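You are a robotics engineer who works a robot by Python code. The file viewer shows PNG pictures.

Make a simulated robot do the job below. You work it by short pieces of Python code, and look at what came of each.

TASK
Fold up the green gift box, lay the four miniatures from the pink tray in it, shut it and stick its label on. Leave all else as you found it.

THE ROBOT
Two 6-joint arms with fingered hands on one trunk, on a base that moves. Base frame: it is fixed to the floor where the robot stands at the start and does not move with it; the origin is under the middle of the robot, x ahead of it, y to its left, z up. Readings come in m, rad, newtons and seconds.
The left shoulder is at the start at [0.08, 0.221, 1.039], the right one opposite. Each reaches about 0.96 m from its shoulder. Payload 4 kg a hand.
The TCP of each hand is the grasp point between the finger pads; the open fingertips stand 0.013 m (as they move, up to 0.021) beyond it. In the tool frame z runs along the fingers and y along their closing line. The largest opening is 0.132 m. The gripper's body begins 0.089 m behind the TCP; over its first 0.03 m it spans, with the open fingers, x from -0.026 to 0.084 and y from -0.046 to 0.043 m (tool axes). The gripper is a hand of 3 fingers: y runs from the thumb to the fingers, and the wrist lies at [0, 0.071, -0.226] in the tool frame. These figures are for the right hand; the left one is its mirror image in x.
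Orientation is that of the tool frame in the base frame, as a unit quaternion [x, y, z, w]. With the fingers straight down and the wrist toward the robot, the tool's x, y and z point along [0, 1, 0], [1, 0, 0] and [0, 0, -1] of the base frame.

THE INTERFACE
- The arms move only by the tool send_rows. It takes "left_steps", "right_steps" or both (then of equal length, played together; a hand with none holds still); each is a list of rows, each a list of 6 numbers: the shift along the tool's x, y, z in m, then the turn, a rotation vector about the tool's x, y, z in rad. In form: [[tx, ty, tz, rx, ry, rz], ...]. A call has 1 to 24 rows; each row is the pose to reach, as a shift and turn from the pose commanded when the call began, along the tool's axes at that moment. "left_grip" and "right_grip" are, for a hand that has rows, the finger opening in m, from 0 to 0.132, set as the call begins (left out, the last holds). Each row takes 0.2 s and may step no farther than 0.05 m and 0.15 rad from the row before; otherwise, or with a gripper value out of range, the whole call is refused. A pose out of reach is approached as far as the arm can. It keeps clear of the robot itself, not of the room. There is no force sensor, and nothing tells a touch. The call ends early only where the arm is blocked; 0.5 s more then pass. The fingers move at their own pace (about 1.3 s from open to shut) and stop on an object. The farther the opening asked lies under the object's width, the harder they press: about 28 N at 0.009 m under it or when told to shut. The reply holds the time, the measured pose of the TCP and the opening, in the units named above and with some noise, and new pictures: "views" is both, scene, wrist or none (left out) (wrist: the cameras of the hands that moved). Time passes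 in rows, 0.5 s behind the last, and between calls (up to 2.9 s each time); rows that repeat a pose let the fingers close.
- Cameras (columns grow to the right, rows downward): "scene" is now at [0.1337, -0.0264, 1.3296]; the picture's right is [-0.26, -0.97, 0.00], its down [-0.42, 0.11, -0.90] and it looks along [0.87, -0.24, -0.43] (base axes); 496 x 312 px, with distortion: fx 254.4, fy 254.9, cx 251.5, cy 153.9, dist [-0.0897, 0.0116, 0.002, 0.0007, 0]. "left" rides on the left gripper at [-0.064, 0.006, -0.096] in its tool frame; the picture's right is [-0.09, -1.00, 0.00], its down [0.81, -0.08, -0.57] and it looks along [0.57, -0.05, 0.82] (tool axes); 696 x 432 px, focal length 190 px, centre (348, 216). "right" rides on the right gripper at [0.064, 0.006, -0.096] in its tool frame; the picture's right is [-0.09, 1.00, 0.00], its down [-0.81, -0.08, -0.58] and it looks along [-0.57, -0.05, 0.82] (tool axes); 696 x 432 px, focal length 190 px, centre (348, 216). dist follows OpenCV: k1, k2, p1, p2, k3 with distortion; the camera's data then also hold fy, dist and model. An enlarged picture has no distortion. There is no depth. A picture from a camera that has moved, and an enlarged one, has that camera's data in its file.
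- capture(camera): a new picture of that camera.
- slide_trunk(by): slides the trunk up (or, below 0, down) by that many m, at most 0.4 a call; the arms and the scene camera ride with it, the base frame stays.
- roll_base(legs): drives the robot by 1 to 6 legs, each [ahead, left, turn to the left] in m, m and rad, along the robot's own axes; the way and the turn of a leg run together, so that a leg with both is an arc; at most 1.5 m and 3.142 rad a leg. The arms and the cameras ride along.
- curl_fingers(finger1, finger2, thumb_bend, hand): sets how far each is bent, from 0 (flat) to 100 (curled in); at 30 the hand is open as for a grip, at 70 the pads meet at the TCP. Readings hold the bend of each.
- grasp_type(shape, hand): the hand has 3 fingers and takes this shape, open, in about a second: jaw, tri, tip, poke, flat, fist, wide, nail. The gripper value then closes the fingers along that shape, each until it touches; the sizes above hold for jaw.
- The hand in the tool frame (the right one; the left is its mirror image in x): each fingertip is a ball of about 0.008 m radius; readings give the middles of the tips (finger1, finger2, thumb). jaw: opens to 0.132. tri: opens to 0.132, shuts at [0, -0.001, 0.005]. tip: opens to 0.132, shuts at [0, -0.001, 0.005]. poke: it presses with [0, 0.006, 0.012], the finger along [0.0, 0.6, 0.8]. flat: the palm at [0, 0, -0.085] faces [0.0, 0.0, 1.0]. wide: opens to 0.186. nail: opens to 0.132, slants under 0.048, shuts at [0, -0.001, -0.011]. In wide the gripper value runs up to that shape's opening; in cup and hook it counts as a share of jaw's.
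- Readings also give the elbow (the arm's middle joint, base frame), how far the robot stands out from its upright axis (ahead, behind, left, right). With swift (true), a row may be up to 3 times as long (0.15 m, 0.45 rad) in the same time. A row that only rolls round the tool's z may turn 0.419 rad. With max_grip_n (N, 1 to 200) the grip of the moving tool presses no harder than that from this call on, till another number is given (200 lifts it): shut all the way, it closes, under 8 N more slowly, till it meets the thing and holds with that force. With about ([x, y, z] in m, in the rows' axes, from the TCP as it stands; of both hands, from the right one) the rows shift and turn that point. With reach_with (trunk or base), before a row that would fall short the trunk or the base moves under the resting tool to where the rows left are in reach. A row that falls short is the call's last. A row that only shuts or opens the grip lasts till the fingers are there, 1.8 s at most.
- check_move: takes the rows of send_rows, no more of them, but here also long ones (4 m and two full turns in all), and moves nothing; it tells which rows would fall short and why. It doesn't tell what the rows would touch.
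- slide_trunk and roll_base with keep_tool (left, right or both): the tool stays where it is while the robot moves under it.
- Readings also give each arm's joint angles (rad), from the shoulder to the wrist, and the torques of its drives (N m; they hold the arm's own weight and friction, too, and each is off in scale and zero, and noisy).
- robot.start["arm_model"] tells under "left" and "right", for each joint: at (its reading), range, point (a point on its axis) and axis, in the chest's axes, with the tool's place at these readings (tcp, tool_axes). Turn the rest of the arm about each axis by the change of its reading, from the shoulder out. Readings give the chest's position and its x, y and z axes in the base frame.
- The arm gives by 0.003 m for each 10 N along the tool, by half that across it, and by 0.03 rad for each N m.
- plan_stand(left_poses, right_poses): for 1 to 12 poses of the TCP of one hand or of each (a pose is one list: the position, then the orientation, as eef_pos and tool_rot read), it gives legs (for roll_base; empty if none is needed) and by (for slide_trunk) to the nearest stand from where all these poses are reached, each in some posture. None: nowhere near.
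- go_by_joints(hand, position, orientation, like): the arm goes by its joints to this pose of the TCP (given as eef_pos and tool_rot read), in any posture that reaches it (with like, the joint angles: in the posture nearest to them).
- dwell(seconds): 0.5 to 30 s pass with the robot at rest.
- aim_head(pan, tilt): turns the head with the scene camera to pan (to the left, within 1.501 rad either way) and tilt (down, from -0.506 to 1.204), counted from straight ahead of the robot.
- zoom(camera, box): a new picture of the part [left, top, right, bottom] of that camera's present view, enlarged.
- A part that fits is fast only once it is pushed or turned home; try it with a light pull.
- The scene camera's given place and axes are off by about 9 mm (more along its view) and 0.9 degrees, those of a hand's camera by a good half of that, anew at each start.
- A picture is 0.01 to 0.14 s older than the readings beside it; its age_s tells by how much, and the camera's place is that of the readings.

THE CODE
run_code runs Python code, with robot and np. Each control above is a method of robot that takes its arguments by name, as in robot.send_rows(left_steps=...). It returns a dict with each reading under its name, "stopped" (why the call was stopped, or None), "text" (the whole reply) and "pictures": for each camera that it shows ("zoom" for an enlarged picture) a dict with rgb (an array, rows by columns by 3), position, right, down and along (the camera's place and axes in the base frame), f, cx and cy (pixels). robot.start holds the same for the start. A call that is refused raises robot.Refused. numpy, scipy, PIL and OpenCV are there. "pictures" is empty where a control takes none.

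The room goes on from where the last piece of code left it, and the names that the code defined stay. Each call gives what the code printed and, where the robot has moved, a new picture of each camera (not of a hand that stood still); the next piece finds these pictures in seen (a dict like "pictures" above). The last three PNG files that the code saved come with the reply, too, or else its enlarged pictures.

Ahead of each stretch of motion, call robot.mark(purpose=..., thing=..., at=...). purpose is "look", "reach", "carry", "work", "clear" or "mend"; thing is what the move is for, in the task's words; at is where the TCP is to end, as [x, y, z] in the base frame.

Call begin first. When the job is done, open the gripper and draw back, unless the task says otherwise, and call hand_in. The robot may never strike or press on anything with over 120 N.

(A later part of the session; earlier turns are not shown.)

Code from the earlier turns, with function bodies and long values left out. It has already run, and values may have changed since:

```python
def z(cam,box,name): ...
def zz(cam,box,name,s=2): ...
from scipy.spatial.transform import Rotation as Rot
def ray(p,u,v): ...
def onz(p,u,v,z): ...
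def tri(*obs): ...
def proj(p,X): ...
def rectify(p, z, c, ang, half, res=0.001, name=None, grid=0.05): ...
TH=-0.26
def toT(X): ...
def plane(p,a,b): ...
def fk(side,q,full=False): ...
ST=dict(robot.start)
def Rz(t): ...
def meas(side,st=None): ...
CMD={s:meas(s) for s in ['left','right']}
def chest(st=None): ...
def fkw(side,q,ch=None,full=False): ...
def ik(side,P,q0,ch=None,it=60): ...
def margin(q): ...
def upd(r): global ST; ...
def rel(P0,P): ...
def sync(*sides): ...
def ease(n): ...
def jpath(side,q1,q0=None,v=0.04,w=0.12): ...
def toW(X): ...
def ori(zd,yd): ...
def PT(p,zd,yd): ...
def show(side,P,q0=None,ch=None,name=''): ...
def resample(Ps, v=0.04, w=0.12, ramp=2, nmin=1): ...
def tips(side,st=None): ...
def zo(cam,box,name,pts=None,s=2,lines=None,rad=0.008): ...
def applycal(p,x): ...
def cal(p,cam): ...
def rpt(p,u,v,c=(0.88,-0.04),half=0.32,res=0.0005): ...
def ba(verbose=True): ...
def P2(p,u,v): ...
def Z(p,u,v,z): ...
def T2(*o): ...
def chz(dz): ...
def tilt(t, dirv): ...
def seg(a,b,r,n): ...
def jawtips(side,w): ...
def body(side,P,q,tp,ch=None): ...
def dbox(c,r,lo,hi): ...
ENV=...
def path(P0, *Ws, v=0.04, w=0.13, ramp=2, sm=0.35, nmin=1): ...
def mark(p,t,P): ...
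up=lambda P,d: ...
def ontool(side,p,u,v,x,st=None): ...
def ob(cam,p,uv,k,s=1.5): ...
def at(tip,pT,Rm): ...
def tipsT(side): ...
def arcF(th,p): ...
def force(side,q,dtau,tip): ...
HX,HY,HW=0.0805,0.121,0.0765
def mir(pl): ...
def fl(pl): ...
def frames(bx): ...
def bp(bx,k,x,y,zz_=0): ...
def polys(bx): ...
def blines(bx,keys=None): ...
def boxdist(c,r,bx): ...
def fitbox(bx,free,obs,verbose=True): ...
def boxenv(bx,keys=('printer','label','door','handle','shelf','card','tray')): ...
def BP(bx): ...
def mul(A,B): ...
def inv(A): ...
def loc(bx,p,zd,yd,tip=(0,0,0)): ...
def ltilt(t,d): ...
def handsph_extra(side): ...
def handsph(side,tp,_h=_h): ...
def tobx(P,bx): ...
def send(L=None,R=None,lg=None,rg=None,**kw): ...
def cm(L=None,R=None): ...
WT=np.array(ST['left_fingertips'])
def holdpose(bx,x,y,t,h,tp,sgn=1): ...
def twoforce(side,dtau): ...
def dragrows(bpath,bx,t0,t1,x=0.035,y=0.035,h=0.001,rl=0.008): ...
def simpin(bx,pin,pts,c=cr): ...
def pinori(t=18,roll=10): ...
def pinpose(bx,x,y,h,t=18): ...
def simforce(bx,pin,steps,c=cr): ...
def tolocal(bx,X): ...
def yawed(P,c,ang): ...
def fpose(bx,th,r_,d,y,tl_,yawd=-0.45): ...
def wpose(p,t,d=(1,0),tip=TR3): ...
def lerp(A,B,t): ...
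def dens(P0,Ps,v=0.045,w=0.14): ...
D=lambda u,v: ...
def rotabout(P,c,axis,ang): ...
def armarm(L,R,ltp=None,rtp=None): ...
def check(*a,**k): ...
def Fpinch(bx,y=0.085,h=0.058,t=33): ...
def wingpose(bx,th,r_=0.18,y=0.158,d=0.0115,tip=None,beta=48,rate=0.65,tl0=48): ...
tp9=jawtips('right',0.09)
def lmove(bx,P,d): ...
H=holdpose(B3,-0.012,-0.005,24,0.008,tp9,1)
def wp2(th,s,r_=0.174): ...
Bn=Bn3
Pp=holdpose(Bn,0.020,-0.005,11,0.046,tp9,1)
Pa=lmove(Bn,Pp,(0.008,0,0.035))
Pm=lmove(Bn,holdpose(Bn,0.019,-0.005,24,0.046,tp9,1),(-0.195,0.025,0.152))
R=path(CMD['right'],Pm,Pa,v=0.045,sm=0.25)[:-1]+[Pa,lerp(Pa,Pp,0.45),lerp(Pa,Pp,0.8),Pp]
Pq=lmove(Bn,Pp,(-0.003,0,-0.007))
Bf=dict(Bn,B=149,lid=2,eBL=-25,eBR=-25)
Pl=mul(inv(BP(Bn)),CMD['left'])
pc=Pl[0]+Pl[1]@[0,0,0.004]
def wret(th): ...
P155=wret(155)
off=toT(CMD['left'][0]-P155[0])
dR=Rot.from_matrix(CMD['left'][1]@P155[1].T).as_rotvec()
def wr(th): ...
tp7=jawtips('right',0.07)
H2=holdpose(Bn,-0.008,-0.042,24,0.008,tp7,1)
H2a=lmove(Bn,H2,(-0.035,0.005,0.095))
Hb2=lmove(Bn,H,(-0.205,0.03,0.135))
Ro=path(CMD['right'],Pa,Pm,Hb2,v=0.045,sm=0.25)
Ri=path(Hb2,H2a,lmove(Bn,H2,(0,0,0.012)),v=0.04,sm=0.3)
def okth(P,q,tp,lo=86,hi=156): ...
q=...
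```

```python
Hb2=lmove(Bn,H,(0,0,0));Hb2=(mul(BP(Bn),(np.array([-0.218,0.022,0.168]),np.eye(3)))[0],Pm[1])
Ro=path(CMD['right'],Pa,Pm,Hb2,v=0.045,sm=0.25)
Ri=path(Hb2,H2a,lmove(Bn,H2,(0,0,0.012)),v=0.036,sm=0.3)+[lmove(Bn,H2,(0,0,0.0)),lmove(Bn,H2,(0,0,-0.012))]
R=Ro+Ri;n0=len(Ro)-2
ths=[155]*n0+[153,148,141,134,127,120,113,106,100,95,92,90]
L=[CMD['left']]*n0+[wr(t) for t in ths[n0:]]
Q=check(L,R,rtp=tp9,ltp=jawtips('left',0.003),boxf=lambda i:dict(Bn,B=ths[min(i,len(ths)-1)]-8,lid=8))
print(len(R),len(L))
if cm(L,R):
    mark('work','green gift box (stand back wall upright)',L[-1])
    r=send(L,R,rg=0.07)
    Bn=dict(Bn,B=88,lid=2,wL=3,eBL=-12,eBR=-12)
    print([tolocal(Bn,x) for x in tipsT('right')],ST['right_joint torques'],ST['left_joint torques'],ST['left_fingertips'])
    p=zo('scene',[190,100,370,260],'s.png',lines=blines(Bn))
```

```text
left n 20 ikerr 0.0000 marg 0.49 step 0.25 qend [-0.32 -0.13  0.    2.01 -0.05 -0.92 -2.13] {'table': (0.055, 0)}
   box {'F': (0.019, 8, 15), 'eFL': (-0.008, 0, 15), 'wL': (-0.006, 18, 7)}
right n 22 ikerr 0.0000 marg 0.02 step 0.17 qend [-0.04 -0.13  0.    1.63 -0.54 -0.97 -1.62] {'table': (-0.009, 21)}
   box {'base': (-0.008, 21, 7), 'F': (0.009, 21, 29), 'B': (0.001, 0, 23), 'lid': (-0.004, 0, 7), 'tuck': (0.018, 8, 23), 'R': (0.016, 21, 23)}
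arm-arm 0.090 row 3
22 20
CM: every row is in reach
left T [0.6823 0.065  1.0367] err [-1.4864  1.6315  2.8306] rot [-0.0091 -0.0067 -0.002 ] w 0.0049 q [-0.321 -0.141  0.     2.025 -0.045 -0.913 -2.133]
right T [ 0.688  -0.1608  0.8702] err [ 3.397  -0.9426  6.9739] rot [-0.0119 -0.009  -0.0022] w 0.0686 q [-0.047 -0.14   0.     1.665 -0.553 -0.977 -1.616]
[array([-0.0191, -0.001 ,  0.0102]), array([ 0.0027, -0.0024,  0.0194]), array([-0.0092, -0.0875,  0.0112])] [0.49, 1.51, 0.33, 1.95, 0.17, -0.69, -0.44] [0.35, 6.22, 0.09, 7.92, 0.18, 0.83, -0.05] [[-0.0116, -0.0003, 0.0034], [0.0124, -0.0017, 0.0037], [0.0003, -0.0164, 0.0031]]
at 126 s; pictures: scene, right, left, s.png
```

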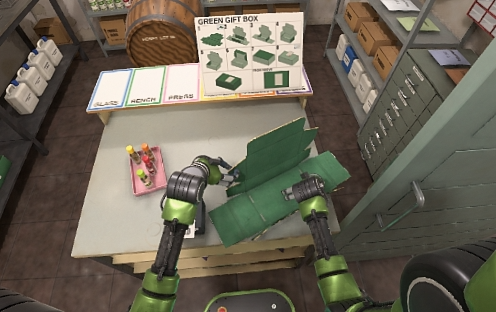

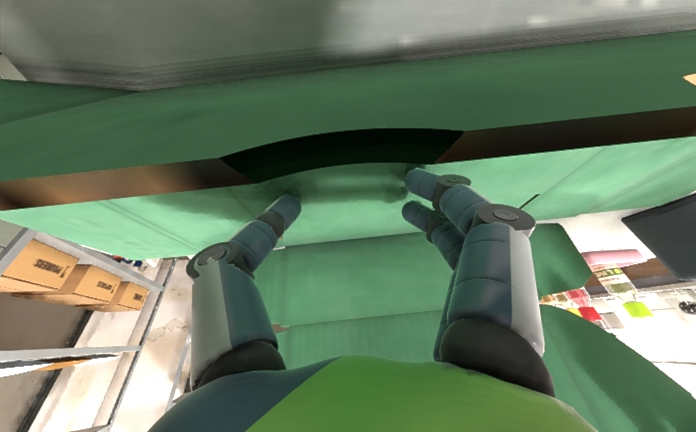

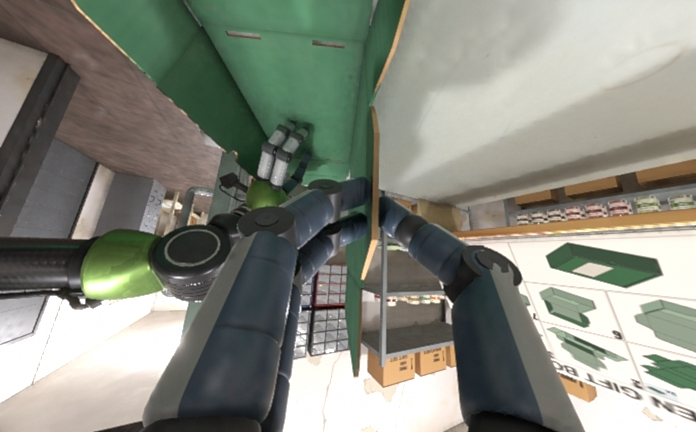

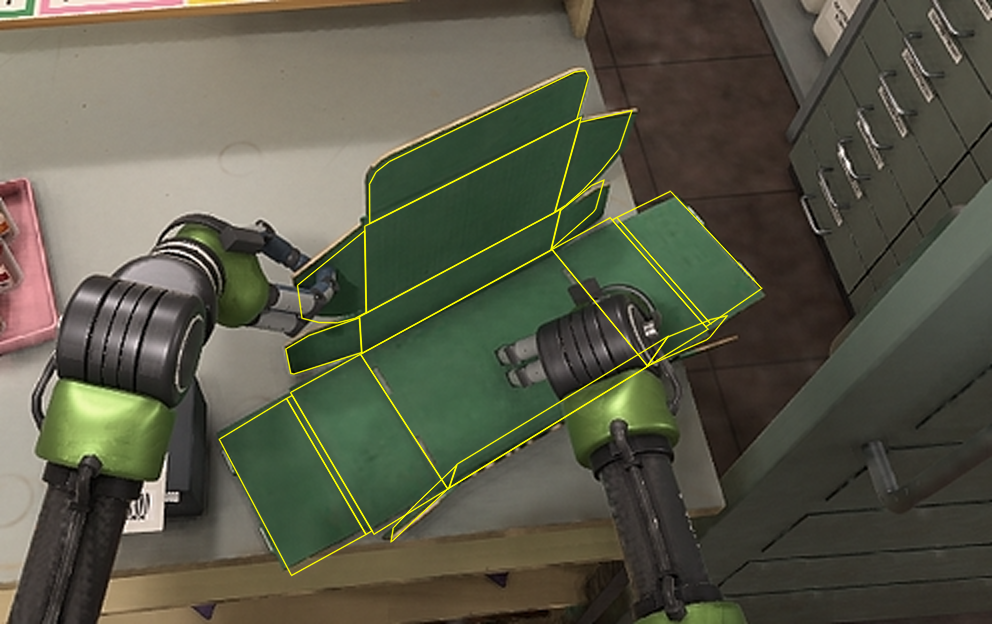

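```python
ps=zo('scene',[200,140,360,260],'s.png')
pl=zo('left',[40,0,460,260],'l.png',lines=blines(Bn,['base','F','B','eFL','eBL']))
```

```text
at 126 s; pictures: s.png, l.png
```

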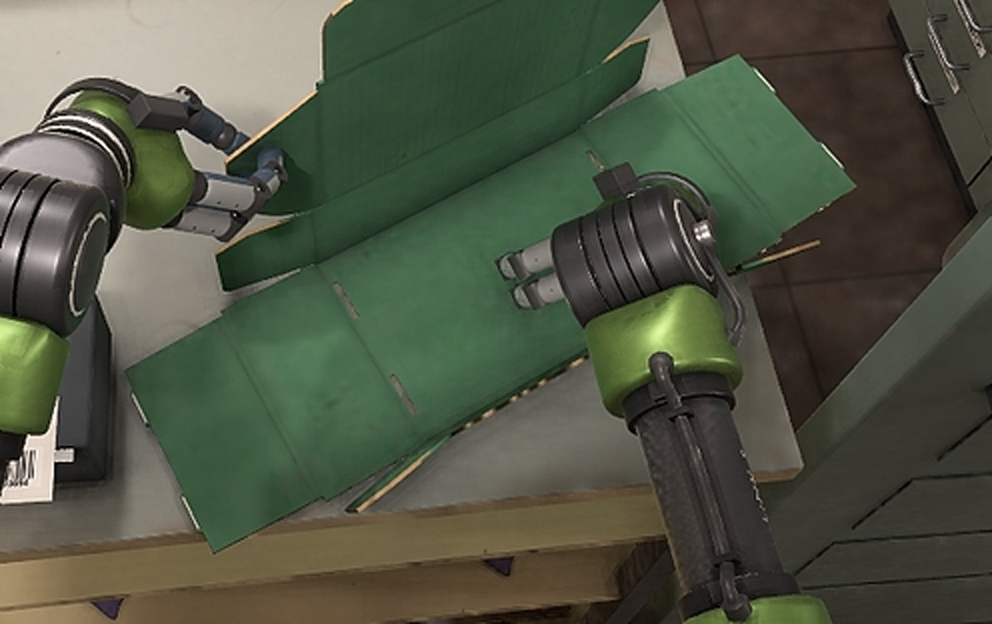

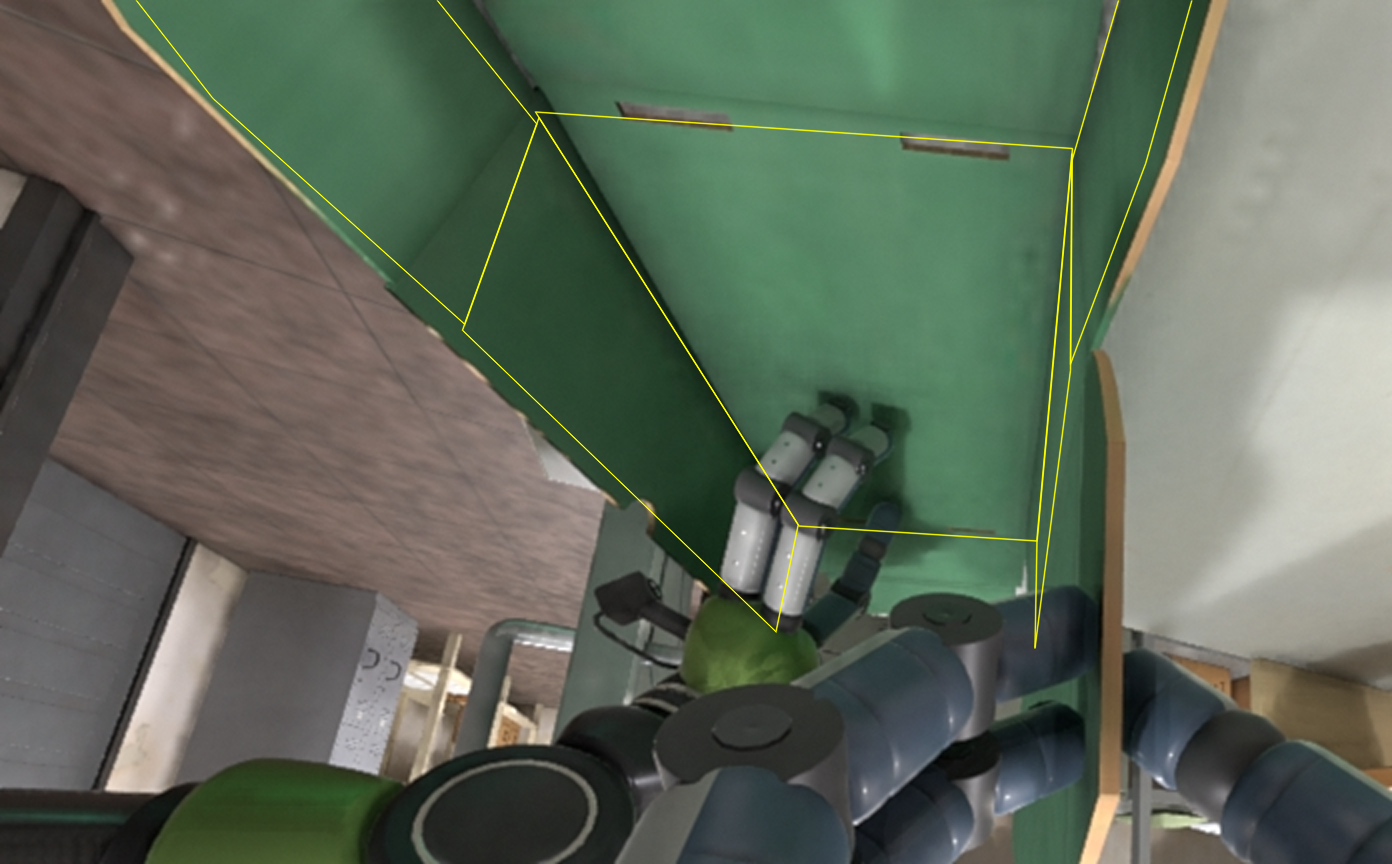

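```python
obs=[(ps,(124,371),'Li',(0.0735,0.283)),(ps,(213,552),'Li',(-0.0735,0.283)),(ps,(738,54),'Ri',(0.0735,-0.283)),(ps,(855,186),'Ri',(-0.0735,-0.283)),(ps,(325,501),'L',(-0.0805,0.2015)),(ps,(663,88),'R',(0.0805,-0.2015)),
(ps,(358,511),'eFL',(-0.139,0.194)),(ps,(819,243),'eFR',(-0.139,-0.194)),(ps,(217,257),'eBL',(0.139,0.194)),(ps,(224,290),'eBL',(0.083,0.193)),(ps,(648,40),'eBR',(0.139,-0.194)),(ps,(640,79),'eBR',(0.083,-0.193)),(pl,(388,288),'F',(-0.157,0.1195)),(pl,(128,28),'eFL',(-0.151,0.17)),(pl,(1094,350),'B',(0.157,0.116)),(pl,(1168,160),'eBL',(0.151,0.17)),(pl,(1106,442),'wL',(0.219,0.179)),(pl,(1099,795),'wL',(0.278,0.179))]
BX=fitbox(dict(Bn,F=76),['a','b','yaw','B','F','lid','wL','eFL','eFR','eBL','eBR'],obs)
p=zo('scene',[190,100,370,260],'s.png',lines=blines(BX))
```

```text
{'a': 0.6767, 'b': -0.1147, 'yaw': 0.4107, 'z': 0.8534, 'F': 71.2445, 'eFL': -8.3082, 'eFR': -6.8247, 'B': 85.3021, 'lid': 2.1502, 'wL': 8.029, 'eBL': -7.5217, 'roll': 0, 'pitch': 0, 'tuck': 0, 'eBR': -8.838} res mm [-1.3 -2.1 -1.1  0.1 -0.7  1.1  0.4  2.6 -1.3 -0.1 -7.1  0.4 -1.7  0.7 -0.9  0.4 -2.  -1.4  0.1  1.6  0.6 -1.  -1.9  2.6 -2.   3.7 -1.1  3.2 -0.8
 10.5 -0.8  1.4 -1.  -2.7  1.  -1.7]
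at 126 s; pictures: s.png
```

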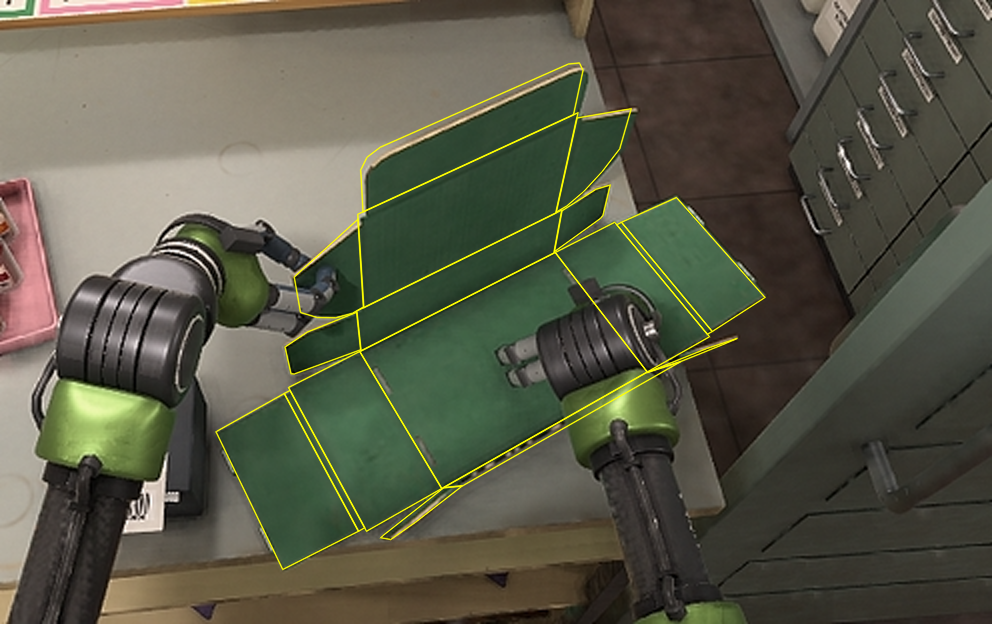

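```python
TC={'left':np.array([[-0.012,0.008,0.005],[0.012,0.008,0.005],[0,-0.009,0.004]]),'right':np.array([[0.012,0.008,0.005],[-0.012,0.008,0.005],[0,-0.009,0.004]])}
c,r_=handsph('left',TC['left']);print(np.c_[c,r_].round(3).tolist())
def sori(t,az,roll,sy):
    # hand leaning t deg, pointing toward the box middle from side sy (+1 left), az>0: wrist swung toward the front wall
    a=np.radians(az);d=(np.sin(a),-sy*np.cos(a));z,y=ltilt(t,d);z=np.array(z);y=np.array(y);Rm=np.c_[np.cross(y,z),y,z]
    return Rm@Rz(np.radians(roll))
def earpose(bx,ear,phi,wall,Rm,side,r=0.052,h=0.028,gap=0.0):
    w=ear[1];sx=1 if w=='B' else -1;sy=1 if ear[2]=='L' else -1
    b=dict(bx,a=0,b=0,z=0,yaw=0);b[w]=wall;b[ear]=phi
    Re,te=frames(b)[ear];p=Re@np.array([sx*(HX+h),sy*(0.1195+r),0])+te;n=-Re[:,2]
    tp=TC[side]@Rm.T;s=tp@n;wt=np.exp(-(s-s.min())/0.004);wt/=wt.sum();c0=wt@tp
    pos=p-c0;pos=pos+n*(0.011+gap-((pos+tp-p)@n).min())
    return mul(BP(bx),(pos,Rm)),dict(bx,**{w:wall,ear:phi})
def clr(side,P,q,tp,bx,skipn=()):
    c,r_=body(side,P,q,tp);o={k:float(d.min()) for k,d in boxdist(c,r_,bx).items() if k not in skipn}
    o.update({k:float(dbox(c,r_,*v).min()) for k,v in ENV.items()});return o
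res=[]
for phi,wall in ((-10,78),(30,84),(70,80),(110,72),(148,66)):
    best=[]
    for t in (30,40,50,60):
        for az in (-40,-20,0,20,40):
            for roll in (0,):
                P,b=earpose(BX,'eBL',phi,wall,sori(t,az,roll,1),'left')
                q,e=ik('left',P,[-0.2,0.2,0,1.4,0,-1.1,-1.3])
                if e>1e-3: continue
                o=clr('left',P,q,TC['left'],b);ee=o.pop('eBL');k=min(o,key=o.get)
                best.append((round(o[k],3),k,t,az,round(ee,3),round(margin(q),2)))
    print(phi,sorted(best,reverse=True)[:7])
```

```text
[[-0.012, 0.035, -0.088, 0.012], [-0.012, 0.036, -0.071, 0.012], [-0.012, 0.037, -0.054, 0.012], [-0.012, 0.038, -0.037, 0.012], [-0.012, 0.03, -0.026, 0.009], [-0.012, 0.023, -0.016, 0.009], [-0.012, 0.015, -0.005, 0.009], [-0.012, 0.008, 0.005, 0.009], [0.012, 0.035, -0.088, 0.012], [0.012, 0.036, -0.071, 0.012], [0.012, 0.037, -0.054, 0.012], [0.012, 0.038, -0.037, 0.012], [0.012, 0.03, -0.026, 0.009], [0.012, 0.023, -0.016, 0.009], [0.012, 0.015, -0.005, 0.009], [0.012, 0.008, 0.005, 0.009], [0.0, -0.033, -0.088, 0.012], [0.0, -0.035, -0.071, 0.012], [0.0, -0.037, -0.054, 0.012], [0.0, -0.039, -0.037, 0.012], [0.0, -0.032, -0.027, 0.009], [0.0, -0.024, -0.017, 0.009], [0.0, -0.017, -0.006, 0.009], [0.0, -0.009, 0.004, 0.009], [0.0, -0.012, -0.112, 0.031], [0.0, 0.014, -0.112, 0.031], [0.0, 0.008, -0.14, 0.04], [0.0, 0.03, -0.172, 0.042], [0.0, 0.05, -0.2, 0.045], [-0.066, 0.006, -0.104, 0.021], [-0.045, 0.006, -0.125, 0.015], [0.048, 0.01, -0.135, 0.014]]
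-10 [(0.01, 'wL', 30, 0, -0.006, 0.34), (0.01, 'table', 30, -20, -0.007, 0.42), (0.01, 'table', 30, -40, -0.009, 0.51), (0.009, 'table', 40, 20, -0.008, 0.46), (0.008, 'table', 40, -20, -0.006, 0.51), (0.008, 'table', 40, -40, -0.005, 0.56), (0.007, 'printer', 40, 0, -0.007, 0.48)]
30 [(0.012, 'L', 30, 40, -0.002, 0.22), (0.012, 'L', 30, 20, -0.003, 0.24), (0.01, 'L', 40, 40, -0.003, 0.42), (0.01, 'L', 40, 20, -0.002, 0.43), (0.01, 'L', 40, -20, -0.0, 0.46), (0.009, 'wL', 30, 0, -0.004, 0.29), (0.009, 'L', 40, 0, -0.001, 0.44)]
70 [(0.018, 'L', 30, 40, -0.003, 0.21), (0.017, 'wL', 30, 0, -0.005, 0.26), (0.015, 'wL', 30, 20, -0.004, 0.22), (0.015, 'L', 40, 40, 0.0, 0.41), (0.015, 'L', 40, 20, 0.001, 0.41), (0.015, 'L', 40, 0, 0.001, 0.42), (0.014, 'wL', 40, -20, 0.001, 0.43)]
110 [(0.025, 'L', 30, 40, 0.001, 0.2), (0.025, 'L', 30, 20, 0.001, 0.21), (0.025, 'L', 30, 0, 0.001, 0.24), (0.023, 'L', 40, 40, 0.001, 0.39), (0.023, 'L', 40, 20, 0.001, 0.4), (0.023, 'L', 40, 0, 0.001, 0.4), (0.021, 'L', 50, 40, 0.001, 0.62)]
148 [(0.024, 'base', 30, 40, 0.001, 0.25), (0.023, 'base', 30, 20, 0.001, 0.25), (0.023, 'base', 30, 0, 0.001, 0.28), (0.021, 'base', 40, 40, 0.001, 0.42), (0.021, 'base', 40, 20, 0.001, 0.42), (0.021, 'base', 40, 0, 0.001, 0.43), (0.02, 'base', 50, 40, 0.001, 0.63)]
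at 126 s; pictures: none, as the robot has not moved
```

```python
def earsweep(bx,ear,side,az0,az1,t=40,ph0=-28,ph1=152,w0=78,w1=66):
    sy=1 if ear[2]=='L' else -1;Ps=[];bs=[]
    for phi in np.linspace(ph0,ph1,31):
        s=(phi-ph0)/(ph1-ph0);wall=np.interp(phi,[ph0,30,90,ph1],[w0,w0+4,(w0+w1)/2+2,w1])
        P,b=earpose(bx,ear,phi,wall,sori(t,az0+(az1-az0)*s,0,sy),side);Ps.append(P);bs.append(b)
    return Ps,bs
def lpos(bx,p,Rm,tip=(0,0,0)): return mul(BP(bx),(np.array(p,float)-Rm@np.array(tip,float),Rm))
E1,b1=earsweep(BX,'eBL','left',-25,15,w0=80)
E2,b2=earsweep(BX,'eFL','left',25,-10,w0=74,w1=62)
for E in (E1,E2): print([tolocal(BX,toT(P[0])).round(3).tolist() for P in E[::5]])
O1=lmove(BX,CMD['left'],(0.004,0.05,0.005))
La=[CMD['left']]+path(CMD['left'],O1,v=0.025,ramp=1)
mid=lpos(BX,(0.135,0.205,0.11),sori(40,-25,-30,1))
Lb=path(O1,mid,lmove(BX,E1[0],(0.004,0,0.02)),E1[0],w=0.13)
def chk(side,Ps,tp,bf,q0,Po=None,otp=None,ch=None):
    q=q0;o={};mm=9;em=0
    oth='right' if side=='left' else 'left'
    Po=Po or CMD[oth];qo,_=ik(oth,Po,ST[oth+'_joint angles'],ch);co,ro=body(oth,Po,qo,ST[oth+'_fingertips'] if otp is None else otp,ch)
    for i,P in enumerate(Ps):
        q,e=ik(side,P,q,ch);mm=min(mm,margin(q));em=max(em,e);t=tp(i) if callable(tp) else tp
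        c,r_=body(side,P,q,t,ch);d={k:(float(v.min()),int(v.argmin())) for k,v in boxdist(c,r_,bf(i) if callable(bf) else bf).items()}
        d.update({k:(float(dbox(c,r_,*v).min()),int(dbox(c,r_,*v).argmin())) for k,v in ENV.items()})
        dd=np.linalg.norm(c[:,None]-co[None],axis=2)-r_[:,None]-ro[None];d['ARM']=(float(dd.min()),int(dd.min(1).argmin()))
        for k,v in d.items():
            if k not in o or v[0]<o[k][0]: o[k]=(round(v[0],3),i,v[1])
    print('n',len(Ps),'err %.4f marg %.2f'%(em,mm),'q',q.round(2),{k:v for k,v in o.items() if v[0]<0.02 or k=='ARM'});return q
q=chk('left',La,jawtips('left',0.03),BX,ST['left_joint angles'])
q=chk('left',Lb,jawtips('left',0.012),dict(BX,B=80),q)
q=chk('left',E1,TC['left'],lambda i:b1[i],q)
M1=lpos(BX,(0.03,0.20,0.05),sori(38,20,0,1));M2=lpos(BX,(-0.12,0.235,0.04),sori(38,25,0,1))
Lc=path(E1[-1],M1,M2,E2[0])
q=chk('left',Lc,TC['left'],dict(BX,eBL=75,B=72),q)
q=chk('left',E2,TC['left'],lambda i:dict(b2[i],eBL=75,B=72),q)
```

```text
[[0.134, 0.163, 0.021], [0.108, 0.177, 0.025], [0.079, 0.176, 0.029], [0.057, 0.163, 0.034], [0.037, 0.138, 0.04], [0.032, 0.11, 0.042], [0.047, 0.085, 0.039]]
[[-0.136, 0.163, 0.016], [-0.111, 0.177, 0.024], [-0.082, 0.176, 0.03], [-0.06, 0.163, 0.037], [-0.039, 0.139, 0.043], [-0.035, 0.11, 0.045], [-0.05, 0.086, 0.04]]
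n 5 err 0.0000 marg 0.48 q [-0.19 -0.2   0.    2.09  0.09 -0.93 -2.29] {'wL': (0.006, 0, 23), 'ARM': (0.139, 0, 15)}
n 19 err 0.0000 marg 0.08 q [-0.2   0.34  0.    1.11  0.   -1.46 -1.39] {'eBL': (0.009, 18, 3), 'wL': (0.002, 6, 15), 'table': (0.001, 18, 23), 'ARM': (0.177, 18, 7)}
n 31 err 0.0000 marg 0.40 q [-0.54  0.17  0.    1.41  0.   -1.58 -0.36] {'eBL': (-0.005, 0, 4), 'wL': (0.01, 12, 10), 'L': (0.01, 10, 23), 'Ls': (0.015, 10, 22), 'Li': (0.017, 10, 21), 'table': (0.006, 0, 23), 'printer': (0.009, 8, 16), 'ARM': (0.064, 30, 6)}
n 11 err 0.0000 marg 0.33 q [-0.95 -0.23  0.    1.77  0.   -1.54  0.23] {'eFL': (-0.005, 8, 13), 'eBL': (-0.008, 0, 20), 'table': (0.015, 10, 15), 'ARM': (0.072, 0, 6)}
n 31 err 0.0000 marg 0.38 q [-0.65  0.07  0.    1.53  0.   -1.6  -0.68] {'eFL': (-0.009, 0, 12), 'L': (0.011, 10, 23), 'Ls': (0.017, 10, 22), 'table': (0.012, 7, 23), 'ARM': (0.042, 30, 15)}
at 126 s; pictures: none, as the robot has not moved
```

```python
def earsweep(bx,ear,side,az0,az1,t=40,ph0=-28,ph1=152,w0=78,w1=66,r=0.052):
    sy=1 if ear[2]=='L' else -1;Ps=[];bs=[]
    for phi in np.linspace(ph0,ph1,31):
        s=(phi-ph0)/(ph1-ph0);wall=np.interp(phi,[ph0,30,90,ph1],[w0,w0+4,(w0+w1)/2+2,w1])
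        P,b=earpose(bx,ear,phi,wall,sori(t,az0+(az1-az0)*s,0,sy),side,r=r,h=np.interp(phi,[ph0,40,110],[0.042,0.033,0.026]));Ps.append(P);bs.append(b)
    return Ps,bs
E1,b1=earsweep(BX,'eBL','left',-25,15,w0=80,ph1=155)
E2,b2=earsweep(BX,'eFL','left',25,-10,w0=74,w1=62,ph1=155)
O1=lmove(BX,CMD['left'],(0.006,0.05,-0.005))
La=[CMD['left']]+path(CMD['left'],O1,v=0.025,ramp=1)
mid=lpos(BX,(0.15,0.215,0.10),sori(42,-25,-35,1))
Lb=path(O1,mid,E1[0],w=0.135)
Lb1=resample([O1]+Lb+E1,v=0.03,w=0.135)
q=chk('left',La,jawtips('left',0.03),BX,ST['left_joint angles'])
q=chk('left',Lb,jawtips('left',0.006),dict(BX,B=80),q)
q=chk('left',E1,TC['left'],lambda i:b1[i],q)
M1=lpos(BX,(0.035,0.205,0.05),sori(38,20,0,1));M2=lpos(BX,(-0.135,0.262,0.04),sori(38,25,0,1))
Lc=path(E1[-1],M1,M2,E2[0],sm=0.3)
q=chk('left',Lc,TC['left'],dict(BX,eBL=75,B=72),q)
print(len(Lb1))
H2p=lmove(Bn,H2,(0,0,-0.015))
if cm(La+Lb1):
    mark('clear','green gift box (lid wing)',O1)
    r=send(La,[H2p],lg=0.03,max_grip_n=200)
    mark('work','green gift box (fold back left ear in)',E1[-1])
    r=send(Lb1,lg=0.0)
    print([tolocal(BX,x) for x in tipsT('left')],ST['left_joint torques'])
    p=zo('scene',[190,100,370,260],'s.png',lines=blines(b1[-1]))
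    pl=zo('left',[100,0,660,432],'l.png',lines=blines(b1[-1],['B','eBL','F','eFL']))
```

```text
n 5 err 0.0000 marg 0.51 q [-0.19 -0.2   0.    2.06  0.09 -0.9  -2.3 ] {'wL': (0.006, 0, 23), 'ARM': (0.139, 0, 15)}
n 19 err 0.0000 marg 0.09 q [-0.2   0.34  0.    1.16  0.   -1.5  -1.39] {'eBL': (0.014, 18, 5), 'wL': (0.007, 4, 15), 'table': (0.017, 18, 23), 'ARM': (0.181, 18, 7)}
n 31 err 0.0000 marg 0.40 q [-0.54  0.18  0.    1.39  0.   -1.57 -0.36] {'base': (0.017, 30, 23), 'eBL': (-0.003, 0, 5), 'wL': (0.007, 12, 10), 'L': (0.016, 11, 23), 'printer': (0.012, 8, 16), 'ARM': (0.064, 30, 6)}
n 12 err 0.0000 marg 0.32 q [-0.97 -0.23  0.    1.81  0.   -1.58  0.24] {'base': (0.019, 0, 23), 'eFL': (0.005, 9, 14), 'eBL': (-0.009, 0, 20), 'ARM': (0.072, 0, 6)}
25
CM: every row is in reach
left T [0.6699 0.1125 1.0298] err [0.545  0.8949 0.9306] rot [-0.0091 -0.0067 -0.002 ] w 0.0289 q [-0.183 -0.208  0.     2.068  0.101 -0.894 -2.302]
right T [ 0.6878 -0.1605  0.8702] err [ 3.1975 -0.5818  9.9739] rot [-0.0106 -0.0114  0.0022] w 0.0687 q [-0.045 -0.138  0.     1.662 -0.55  -0.976 -1.618]
left T [ 0.6882 -0.0157  0.8917] err [0.4165 3.6527 2.2332] rot [-0.0093 -0.0003 -0.0014] w 0.0 q [-0.532  0.157  0.     1.419  0.005 -1.571 -0.367]
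[array([0.0354, 0.0932, 0.033 ]), array([0.0625, 0.087 , 0.0369]), array([0.0506, 0.0842, 0.0413])] [-3.94, 12.6, 0.21, 7.47, 1.72, 0.38, -0.48]
at 136 s; pictures: scene, right, left, s.png, l.png
```

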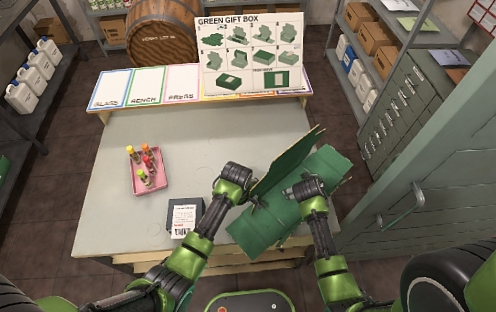

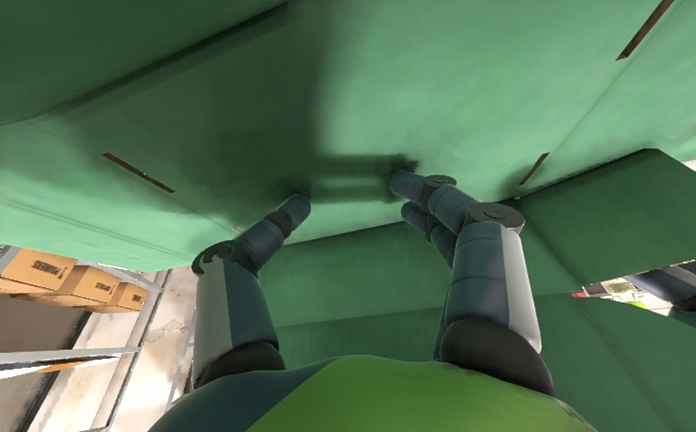

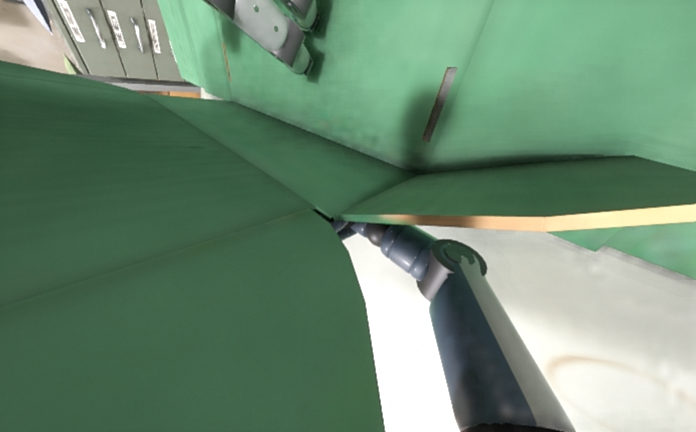

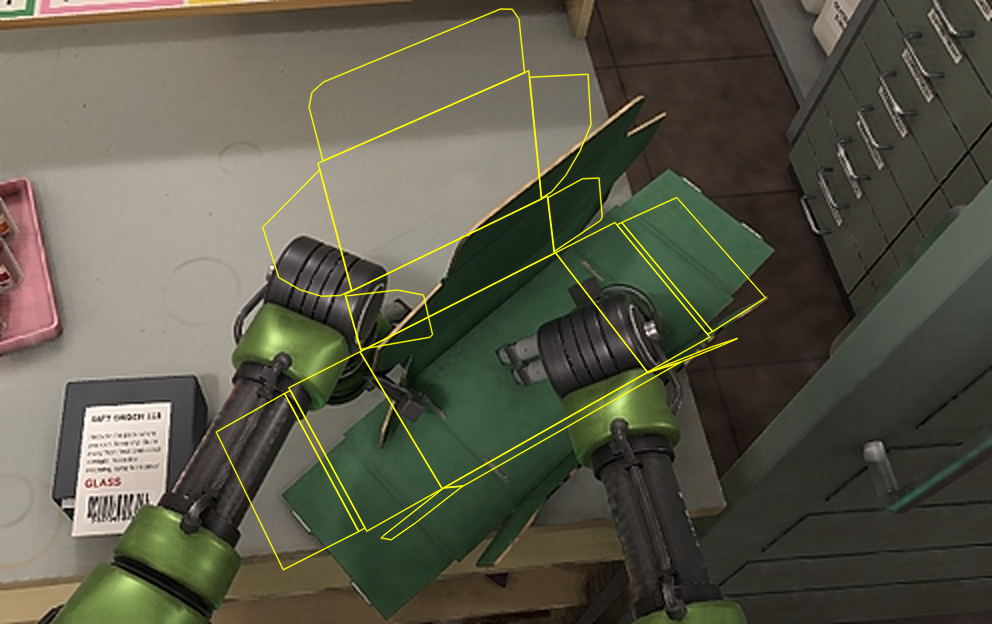

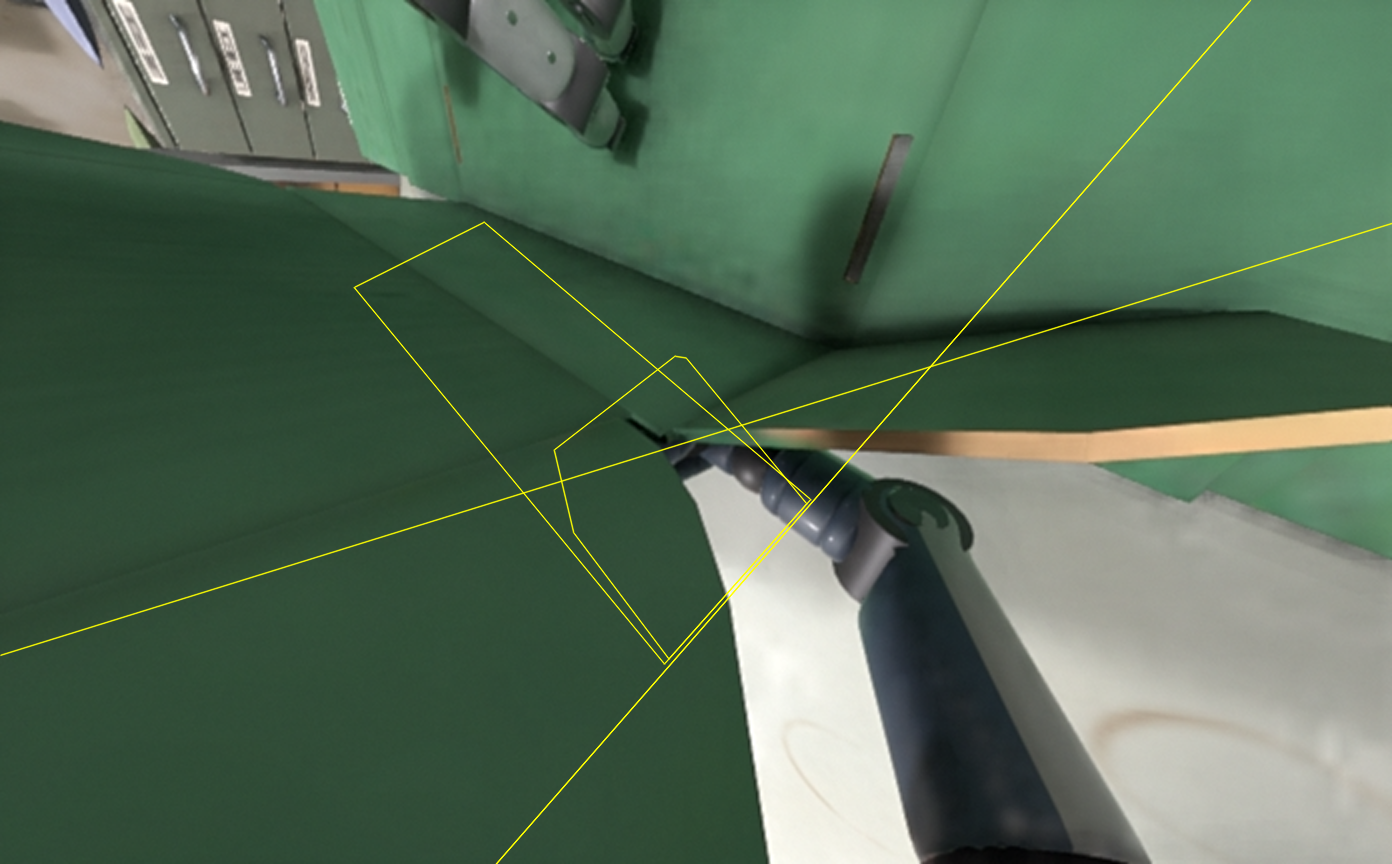

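```python
ps=zo('scene',[215,115,365,270],'s.png')
pr=zo('right',[0,0,696,432],'r.png')
print(ST['left_fingertips'],ST['right_fingertips'],ST['right_joint torques'],ST['right_width'])
```

```text
[[-0.0123, -0.0115, -0.0028], [0.0123, 0.0009, 0.0026], [0.0, 0.0035, -0.001]] [[0.012, 0.03, 0.0034], [-0.0112, 0.0393, 0.0049], [0.0, -0.0351, 0.0026]] [-1.72, 0.25, -0.01, -0.25, 0.5, -0.74, -0.27] 0.0548
at 139 s; pictures: s.png, r.png
```

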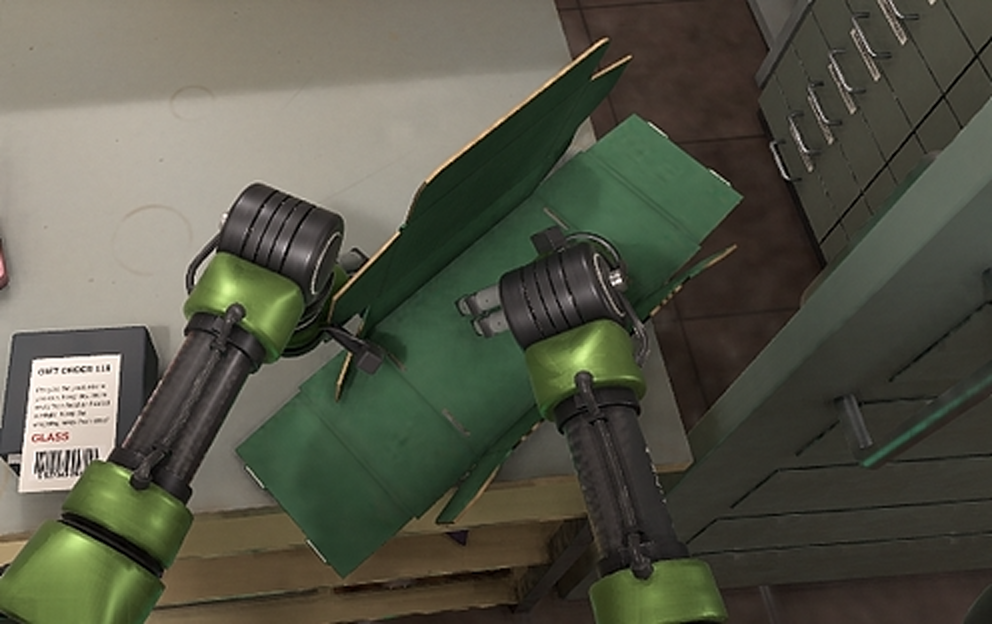

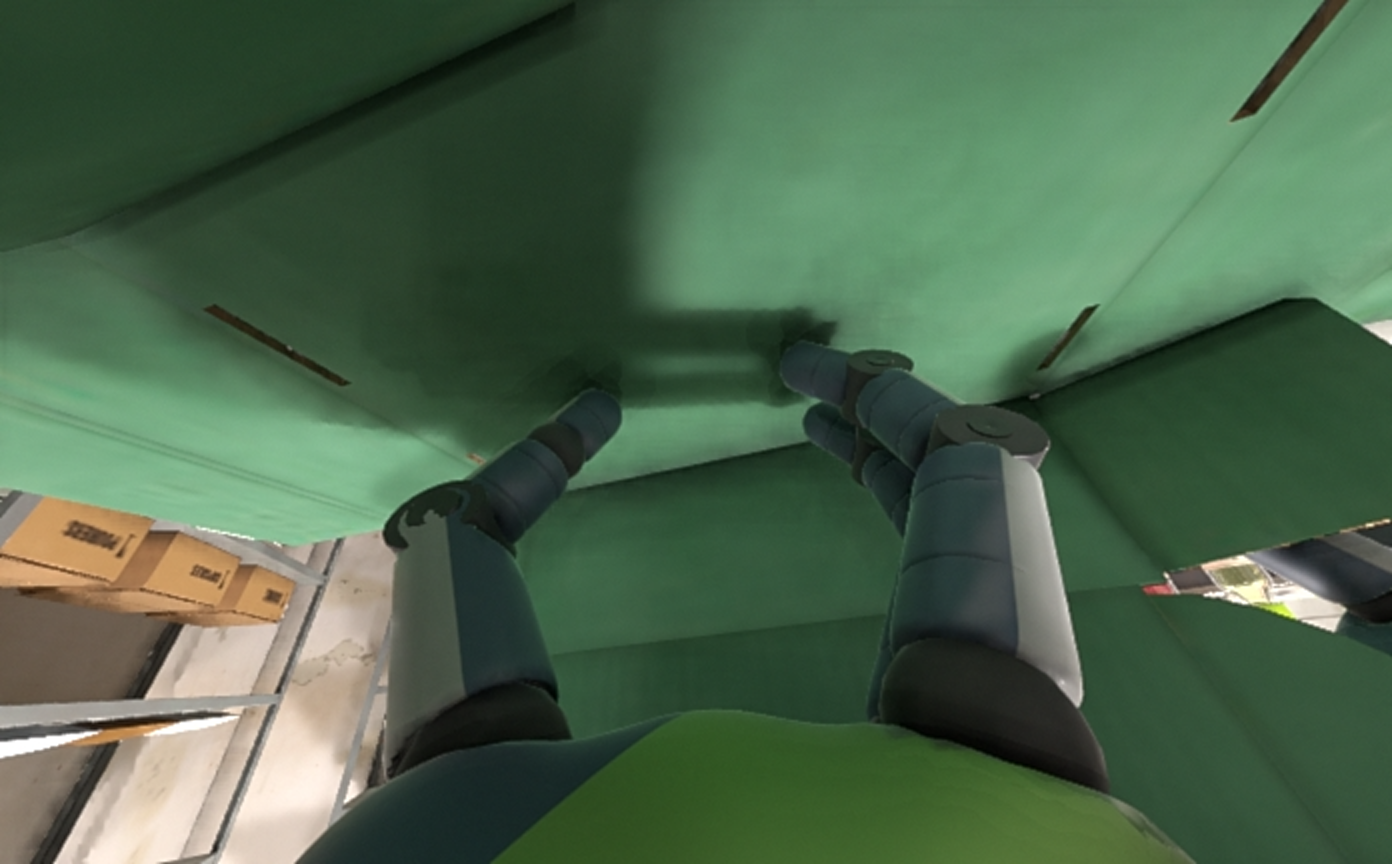

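```python
pl=zo('left',[100,0,696,432],'l.png')
obs=[(ps,(235,452),'Li',(0.0735,0.283)),(ps,(344,578),'Li',(-0.0735,0.283)),(ps,(636,114),'Ri',(0.0735,-0.283)),(ps,(743,198),'Ri',(-0.0735,-0.283)),(ps,(418,519),'L',(-0.0805,0.2015)),(ps,(299,387),'L',(0.0805,0.2015)),
(ps,(736,246),'eFR',(-0.139,-0.194)),(ps,(451,522),'eFL',(-0.139,0.194)),(ps,(631,56),'wR',(0.278,-0.179)),(ps,(402,229),'lid',(0.31,0.112)),(ps,(336,298),'wL',(0.278,0.179)),(ps,(338,400),'eBL',(0.139,0.194)),(pr,(1297,298),'eBL',(0.083,0.192)),(pr,(1143,589),'B',(0.157,0.112)),(pr,(1032,396),'base',(0.0805,0.121))]
BX2=fitbox(dict(BX,yaw=0.72,B=95,eBL=30),['a','b','yaw','B','F','lid','wL','eBL'],obs)
p=zo('scene',[215,115,365,270],'s.png',lines=blines(BX2))
print([tolocal(BX2,x) for x in tipsT('left')],[tolocal(BX2,x) for x in tipsT('right')])
c,r_=body('left',meas('left'),ST['left_joint angles'],ST['left_fingertips'])
print({k:(round(float(v.min()),3),int(v.argmin())) for k,v in boxdist(c,r_,BX2).items() if v.min()<0.02})
print(boxenv(BX2))
```

```text
{'a': 0.6693, 'b': -0.1595, 'yaw': 0.625, 'z': 0.8534, 'F': 73.5446, 'eFL': -8.3082, 'eFR': -6.8247, 'B': 96.4197, 'lid': -0.0582, 'wL': 2.143, 'eBL': 26.5202, 'roll': 0, 'pitch': 0, 'tuck': 0, 'eBR': -8.838} res mm [  0.2  -2.1  -0.5   1.7  -2.3   1.5   0.6   2.1   0.6   0.9  -0.1  -0.1  -1.   -1.1   2.3   0.2  -2.1   2.8  -0.7   0.3  -0.8   0.8   1.5 -12.9
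  -2.5  -4.4   1.6  -6.2   0.9  -2.1]
[array([0.0866, 0.1155, 0.033 ]), array([0.1118, 0.1037, 0.0369]), array([0.0995, 0.1035, 0.0413])] [array([0.0093, 0.0195, 0.0091]), array([0.0323, 0.0242, 0.0178]), array([ 0.008 , -0.0467,  0.0112])]
{'B': (-0.0, 7), 'eBL': (0.001, 7), 'lid': (0.004, 3), 'wL': (-0.005, 26)}
{'printer': 0.07, 'label': 0.114, 'door': 0.081, 'handle': 0.047, 'shelf': 0.21, 'card': 0.245, 'tray': 0.264}
at 142 s; pictures: l.png, s.png
```

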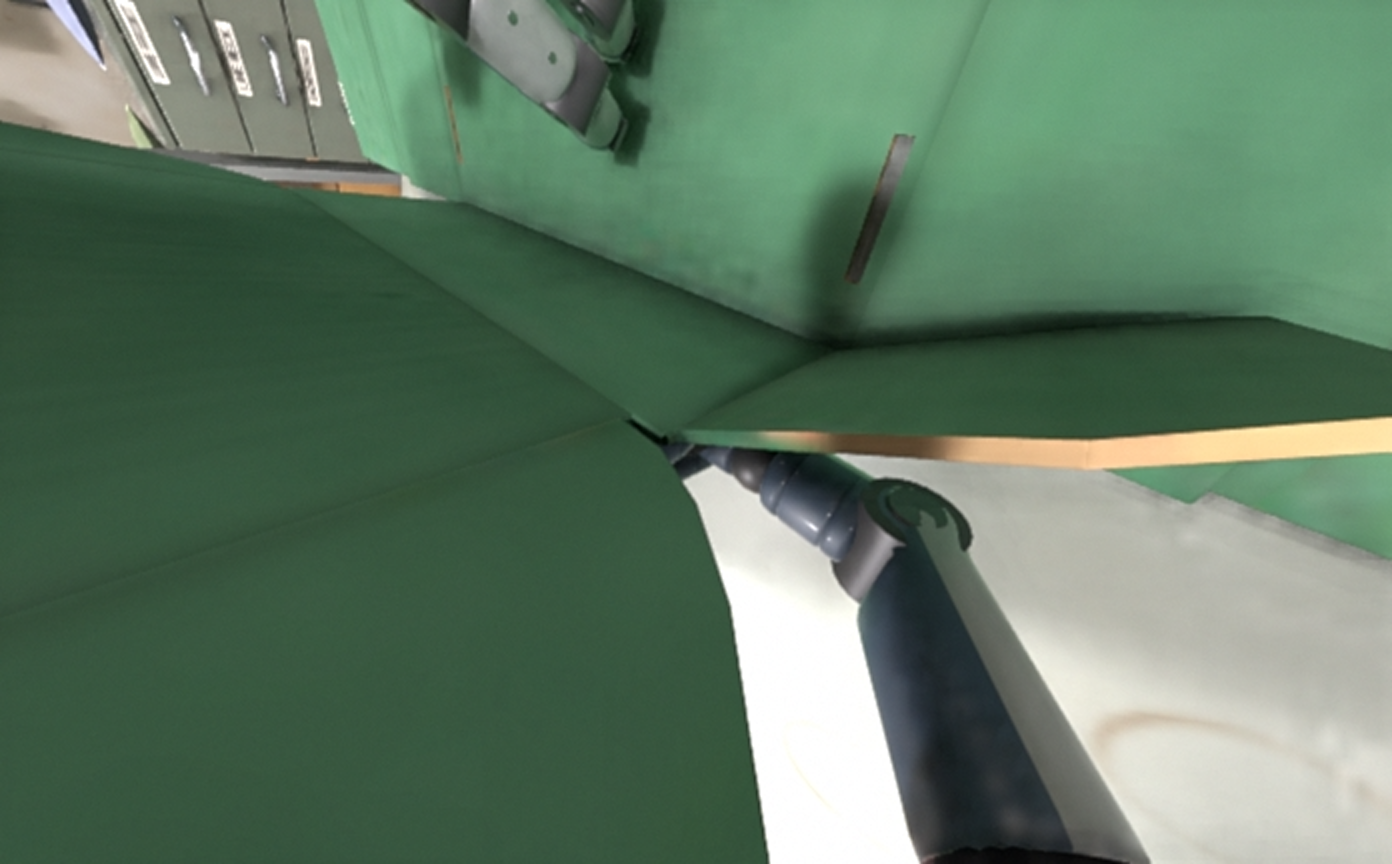

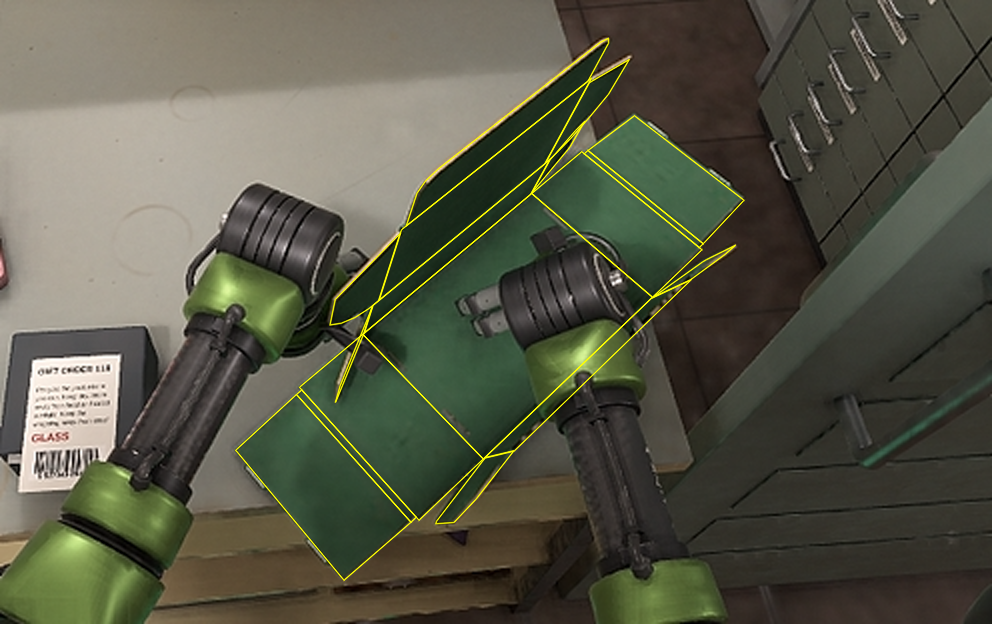

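```python
BX=dict(BX2,B=84,eBL=10,lid=1)
def wtips(side,w):
    if w<=0.132: return np.array(jawtips(side,w))
    s=(w-0.132)/0.054;a=np.array(jawtips(side,0.132));b=WT*[(-1 if side=='right' else 1),1,1];return a*(1-s)+b*s
def twoori(t,sy):
    t=np.radians(t);z=np.array([0,-sy*np.sin(t),-np.cos(t)]);y=np.array([1.,0,0]);return np.c_[np.cross(y,z),y,z]
def twopose(bx,side,w,y,z,t=50,x=0.0):
    sy=1 if side=='left' else -1;return lpos(bx,(x,sy*y,z),twoori(t,sy),tip=(0,0,wtips(side,w)[2,2]))
def earang(side,P,w,bx,ear,wall):
    # ear angle at which the ear rests against the hand
    c,r_=handsph(side,wtips(side,w));c=(P[0]+c@P[1].T)@Rz(TH)
    for phi in range(175,-30,-2):
        d=boxdist(c[:24],r_[:24],dict(bx,**{ear:phi,ear[1]:wall}))[ear]
        if d.min()<0.0005: 
            Fm=frames(dict(bx,**{ear:phi,ear[1]:wall}))[ear];l=(c[d.argmin()]-Fm[1])@Fm[0];return phi,int(d.argmin()),round(abs(l[1])-0.1195,3),round(abs(l[0])-HX,3)
q=[-0.6,0,0,1.6,0,-1.4,1.0]
for w,y,z,wl in [(0.186,0.235,0.05,75),(0.186,0.178,0.034,78),(0.16,0.174,0.034,82),(0.13,0.168,0.034,86),(0.10,0.160,0.035,86),(0.07,0.148,0.036,82),(0.052,0.128,0.038,76),(0.052,0.105,0.04,72),(0.075,0.088,0.04,68),(0.10,0.080,0.038,64)]:
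    P=twopose(BX,'left',w,y,z);q,e=ik('left',P,q)
    a=earang('left',P,w,BX,'eFL',wl);b=earang('left',P,w,BX,'eBL',wl)
    o=clr('left',P,q,wtips('left',w),dict(BX,F=wl,B=wl),skipn=('eFL','eBL'))
    print(w,y,a,b,'e%.3f m%.2f'%(e,margin(q)),q.round(2),{k:round(v,3) for k,v in o.items() if v<0.02})
```

```text
0.186 0.235 None None e0.000 m0.62 [-0.31 -0.3   0.    1.68  1.08 -1.39  0.38] {}
0.186 0.178 (7, 21, np.float64(0.075), np.float64(0.049)) (15, 4, np.float64(0.075), np.float64(0.063)) e0.000 m0.73 [-0.42 -0.16  0.    1.52  1.09 -1.28  0.41] {'table': 0.017}
0.16 0.174 (13, 21, np.float64(0.073), np.float64(0.049)) (15, 4, np.float64(0.074), np.float64(0.065)) e0.000 m0.71 [-0.41 -0.17  0.    1.55  1.09 -1.29  0.42] {'L': 0.015, 'table': 0.018}
0.13 0.168 (21, 23, np.float64(0.048), np.float64(0.033)) (29, 7, np.float64(0.04), np.float64(0.042)) e0.000 m0.70 [-0.41 -0.18  0.    1.57  1.08 -1.31  0.44] {'L': 0.014, 'table': 0.019}
0.1 0.16 (43, 23, np.float64(0.046), np.float64(0.033)) (53, 7, np.float64(0.04), np.float64(0.042)) e0.000 m0.70 [-0.42 -0.18  0.    1.58  1.08 -1.31  0.46] {'L': 0.015, 'table': 0.02}
0.07 0.148 (67, 23, np.float64(0.049), np.float64(0.031)) (77, 7, np.float64(0.047), np.float64(0.039)) e0.000 m0.71 [-0.43 -0.16  0.    1.57  1.08 -1.3   0.47] {'L': 0.016}
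0.052 0.128 (91, 23, np.float64(0.053), np.float64(0.026)) (99, 7, np.float64(0.056), np.float64(0.034)) e0.000 m0.73 [-0.46 -0.11  0.    1.53  1.08 -1.27  0.49] {'L': 0.018}
0.052 0.105 (115, 23, np.float64(0.057), np.float64(0.024)) (119, 7, np.float64(0.063), np.float64(0.032)) e0.000 m0.76 [-0.49 -0.06  0.    1.48  1.08 -1.25  0.51] {}
0.075 0.088 (133, 23, np.float64(0.055), np.float64(0.024)) (137, 7, np.float64(0.064), np.float64(0.032)) e0.000 m0.78 [-0.51 -0.01  0.    1.44  1.08 -1.23  0.52] {}
0.1 0.08 (149, 23, np.float64(0.052), np.float64(0.025)) (149, 7, np.float64(0.062), np.float64(0.032)) e0.000 m0.79 [-0.52  0.01  0.    1.4   1.08 -1.21  0.51] {'base': 0.018}
at 142 s; pictures: none, as the robot has not moved
```

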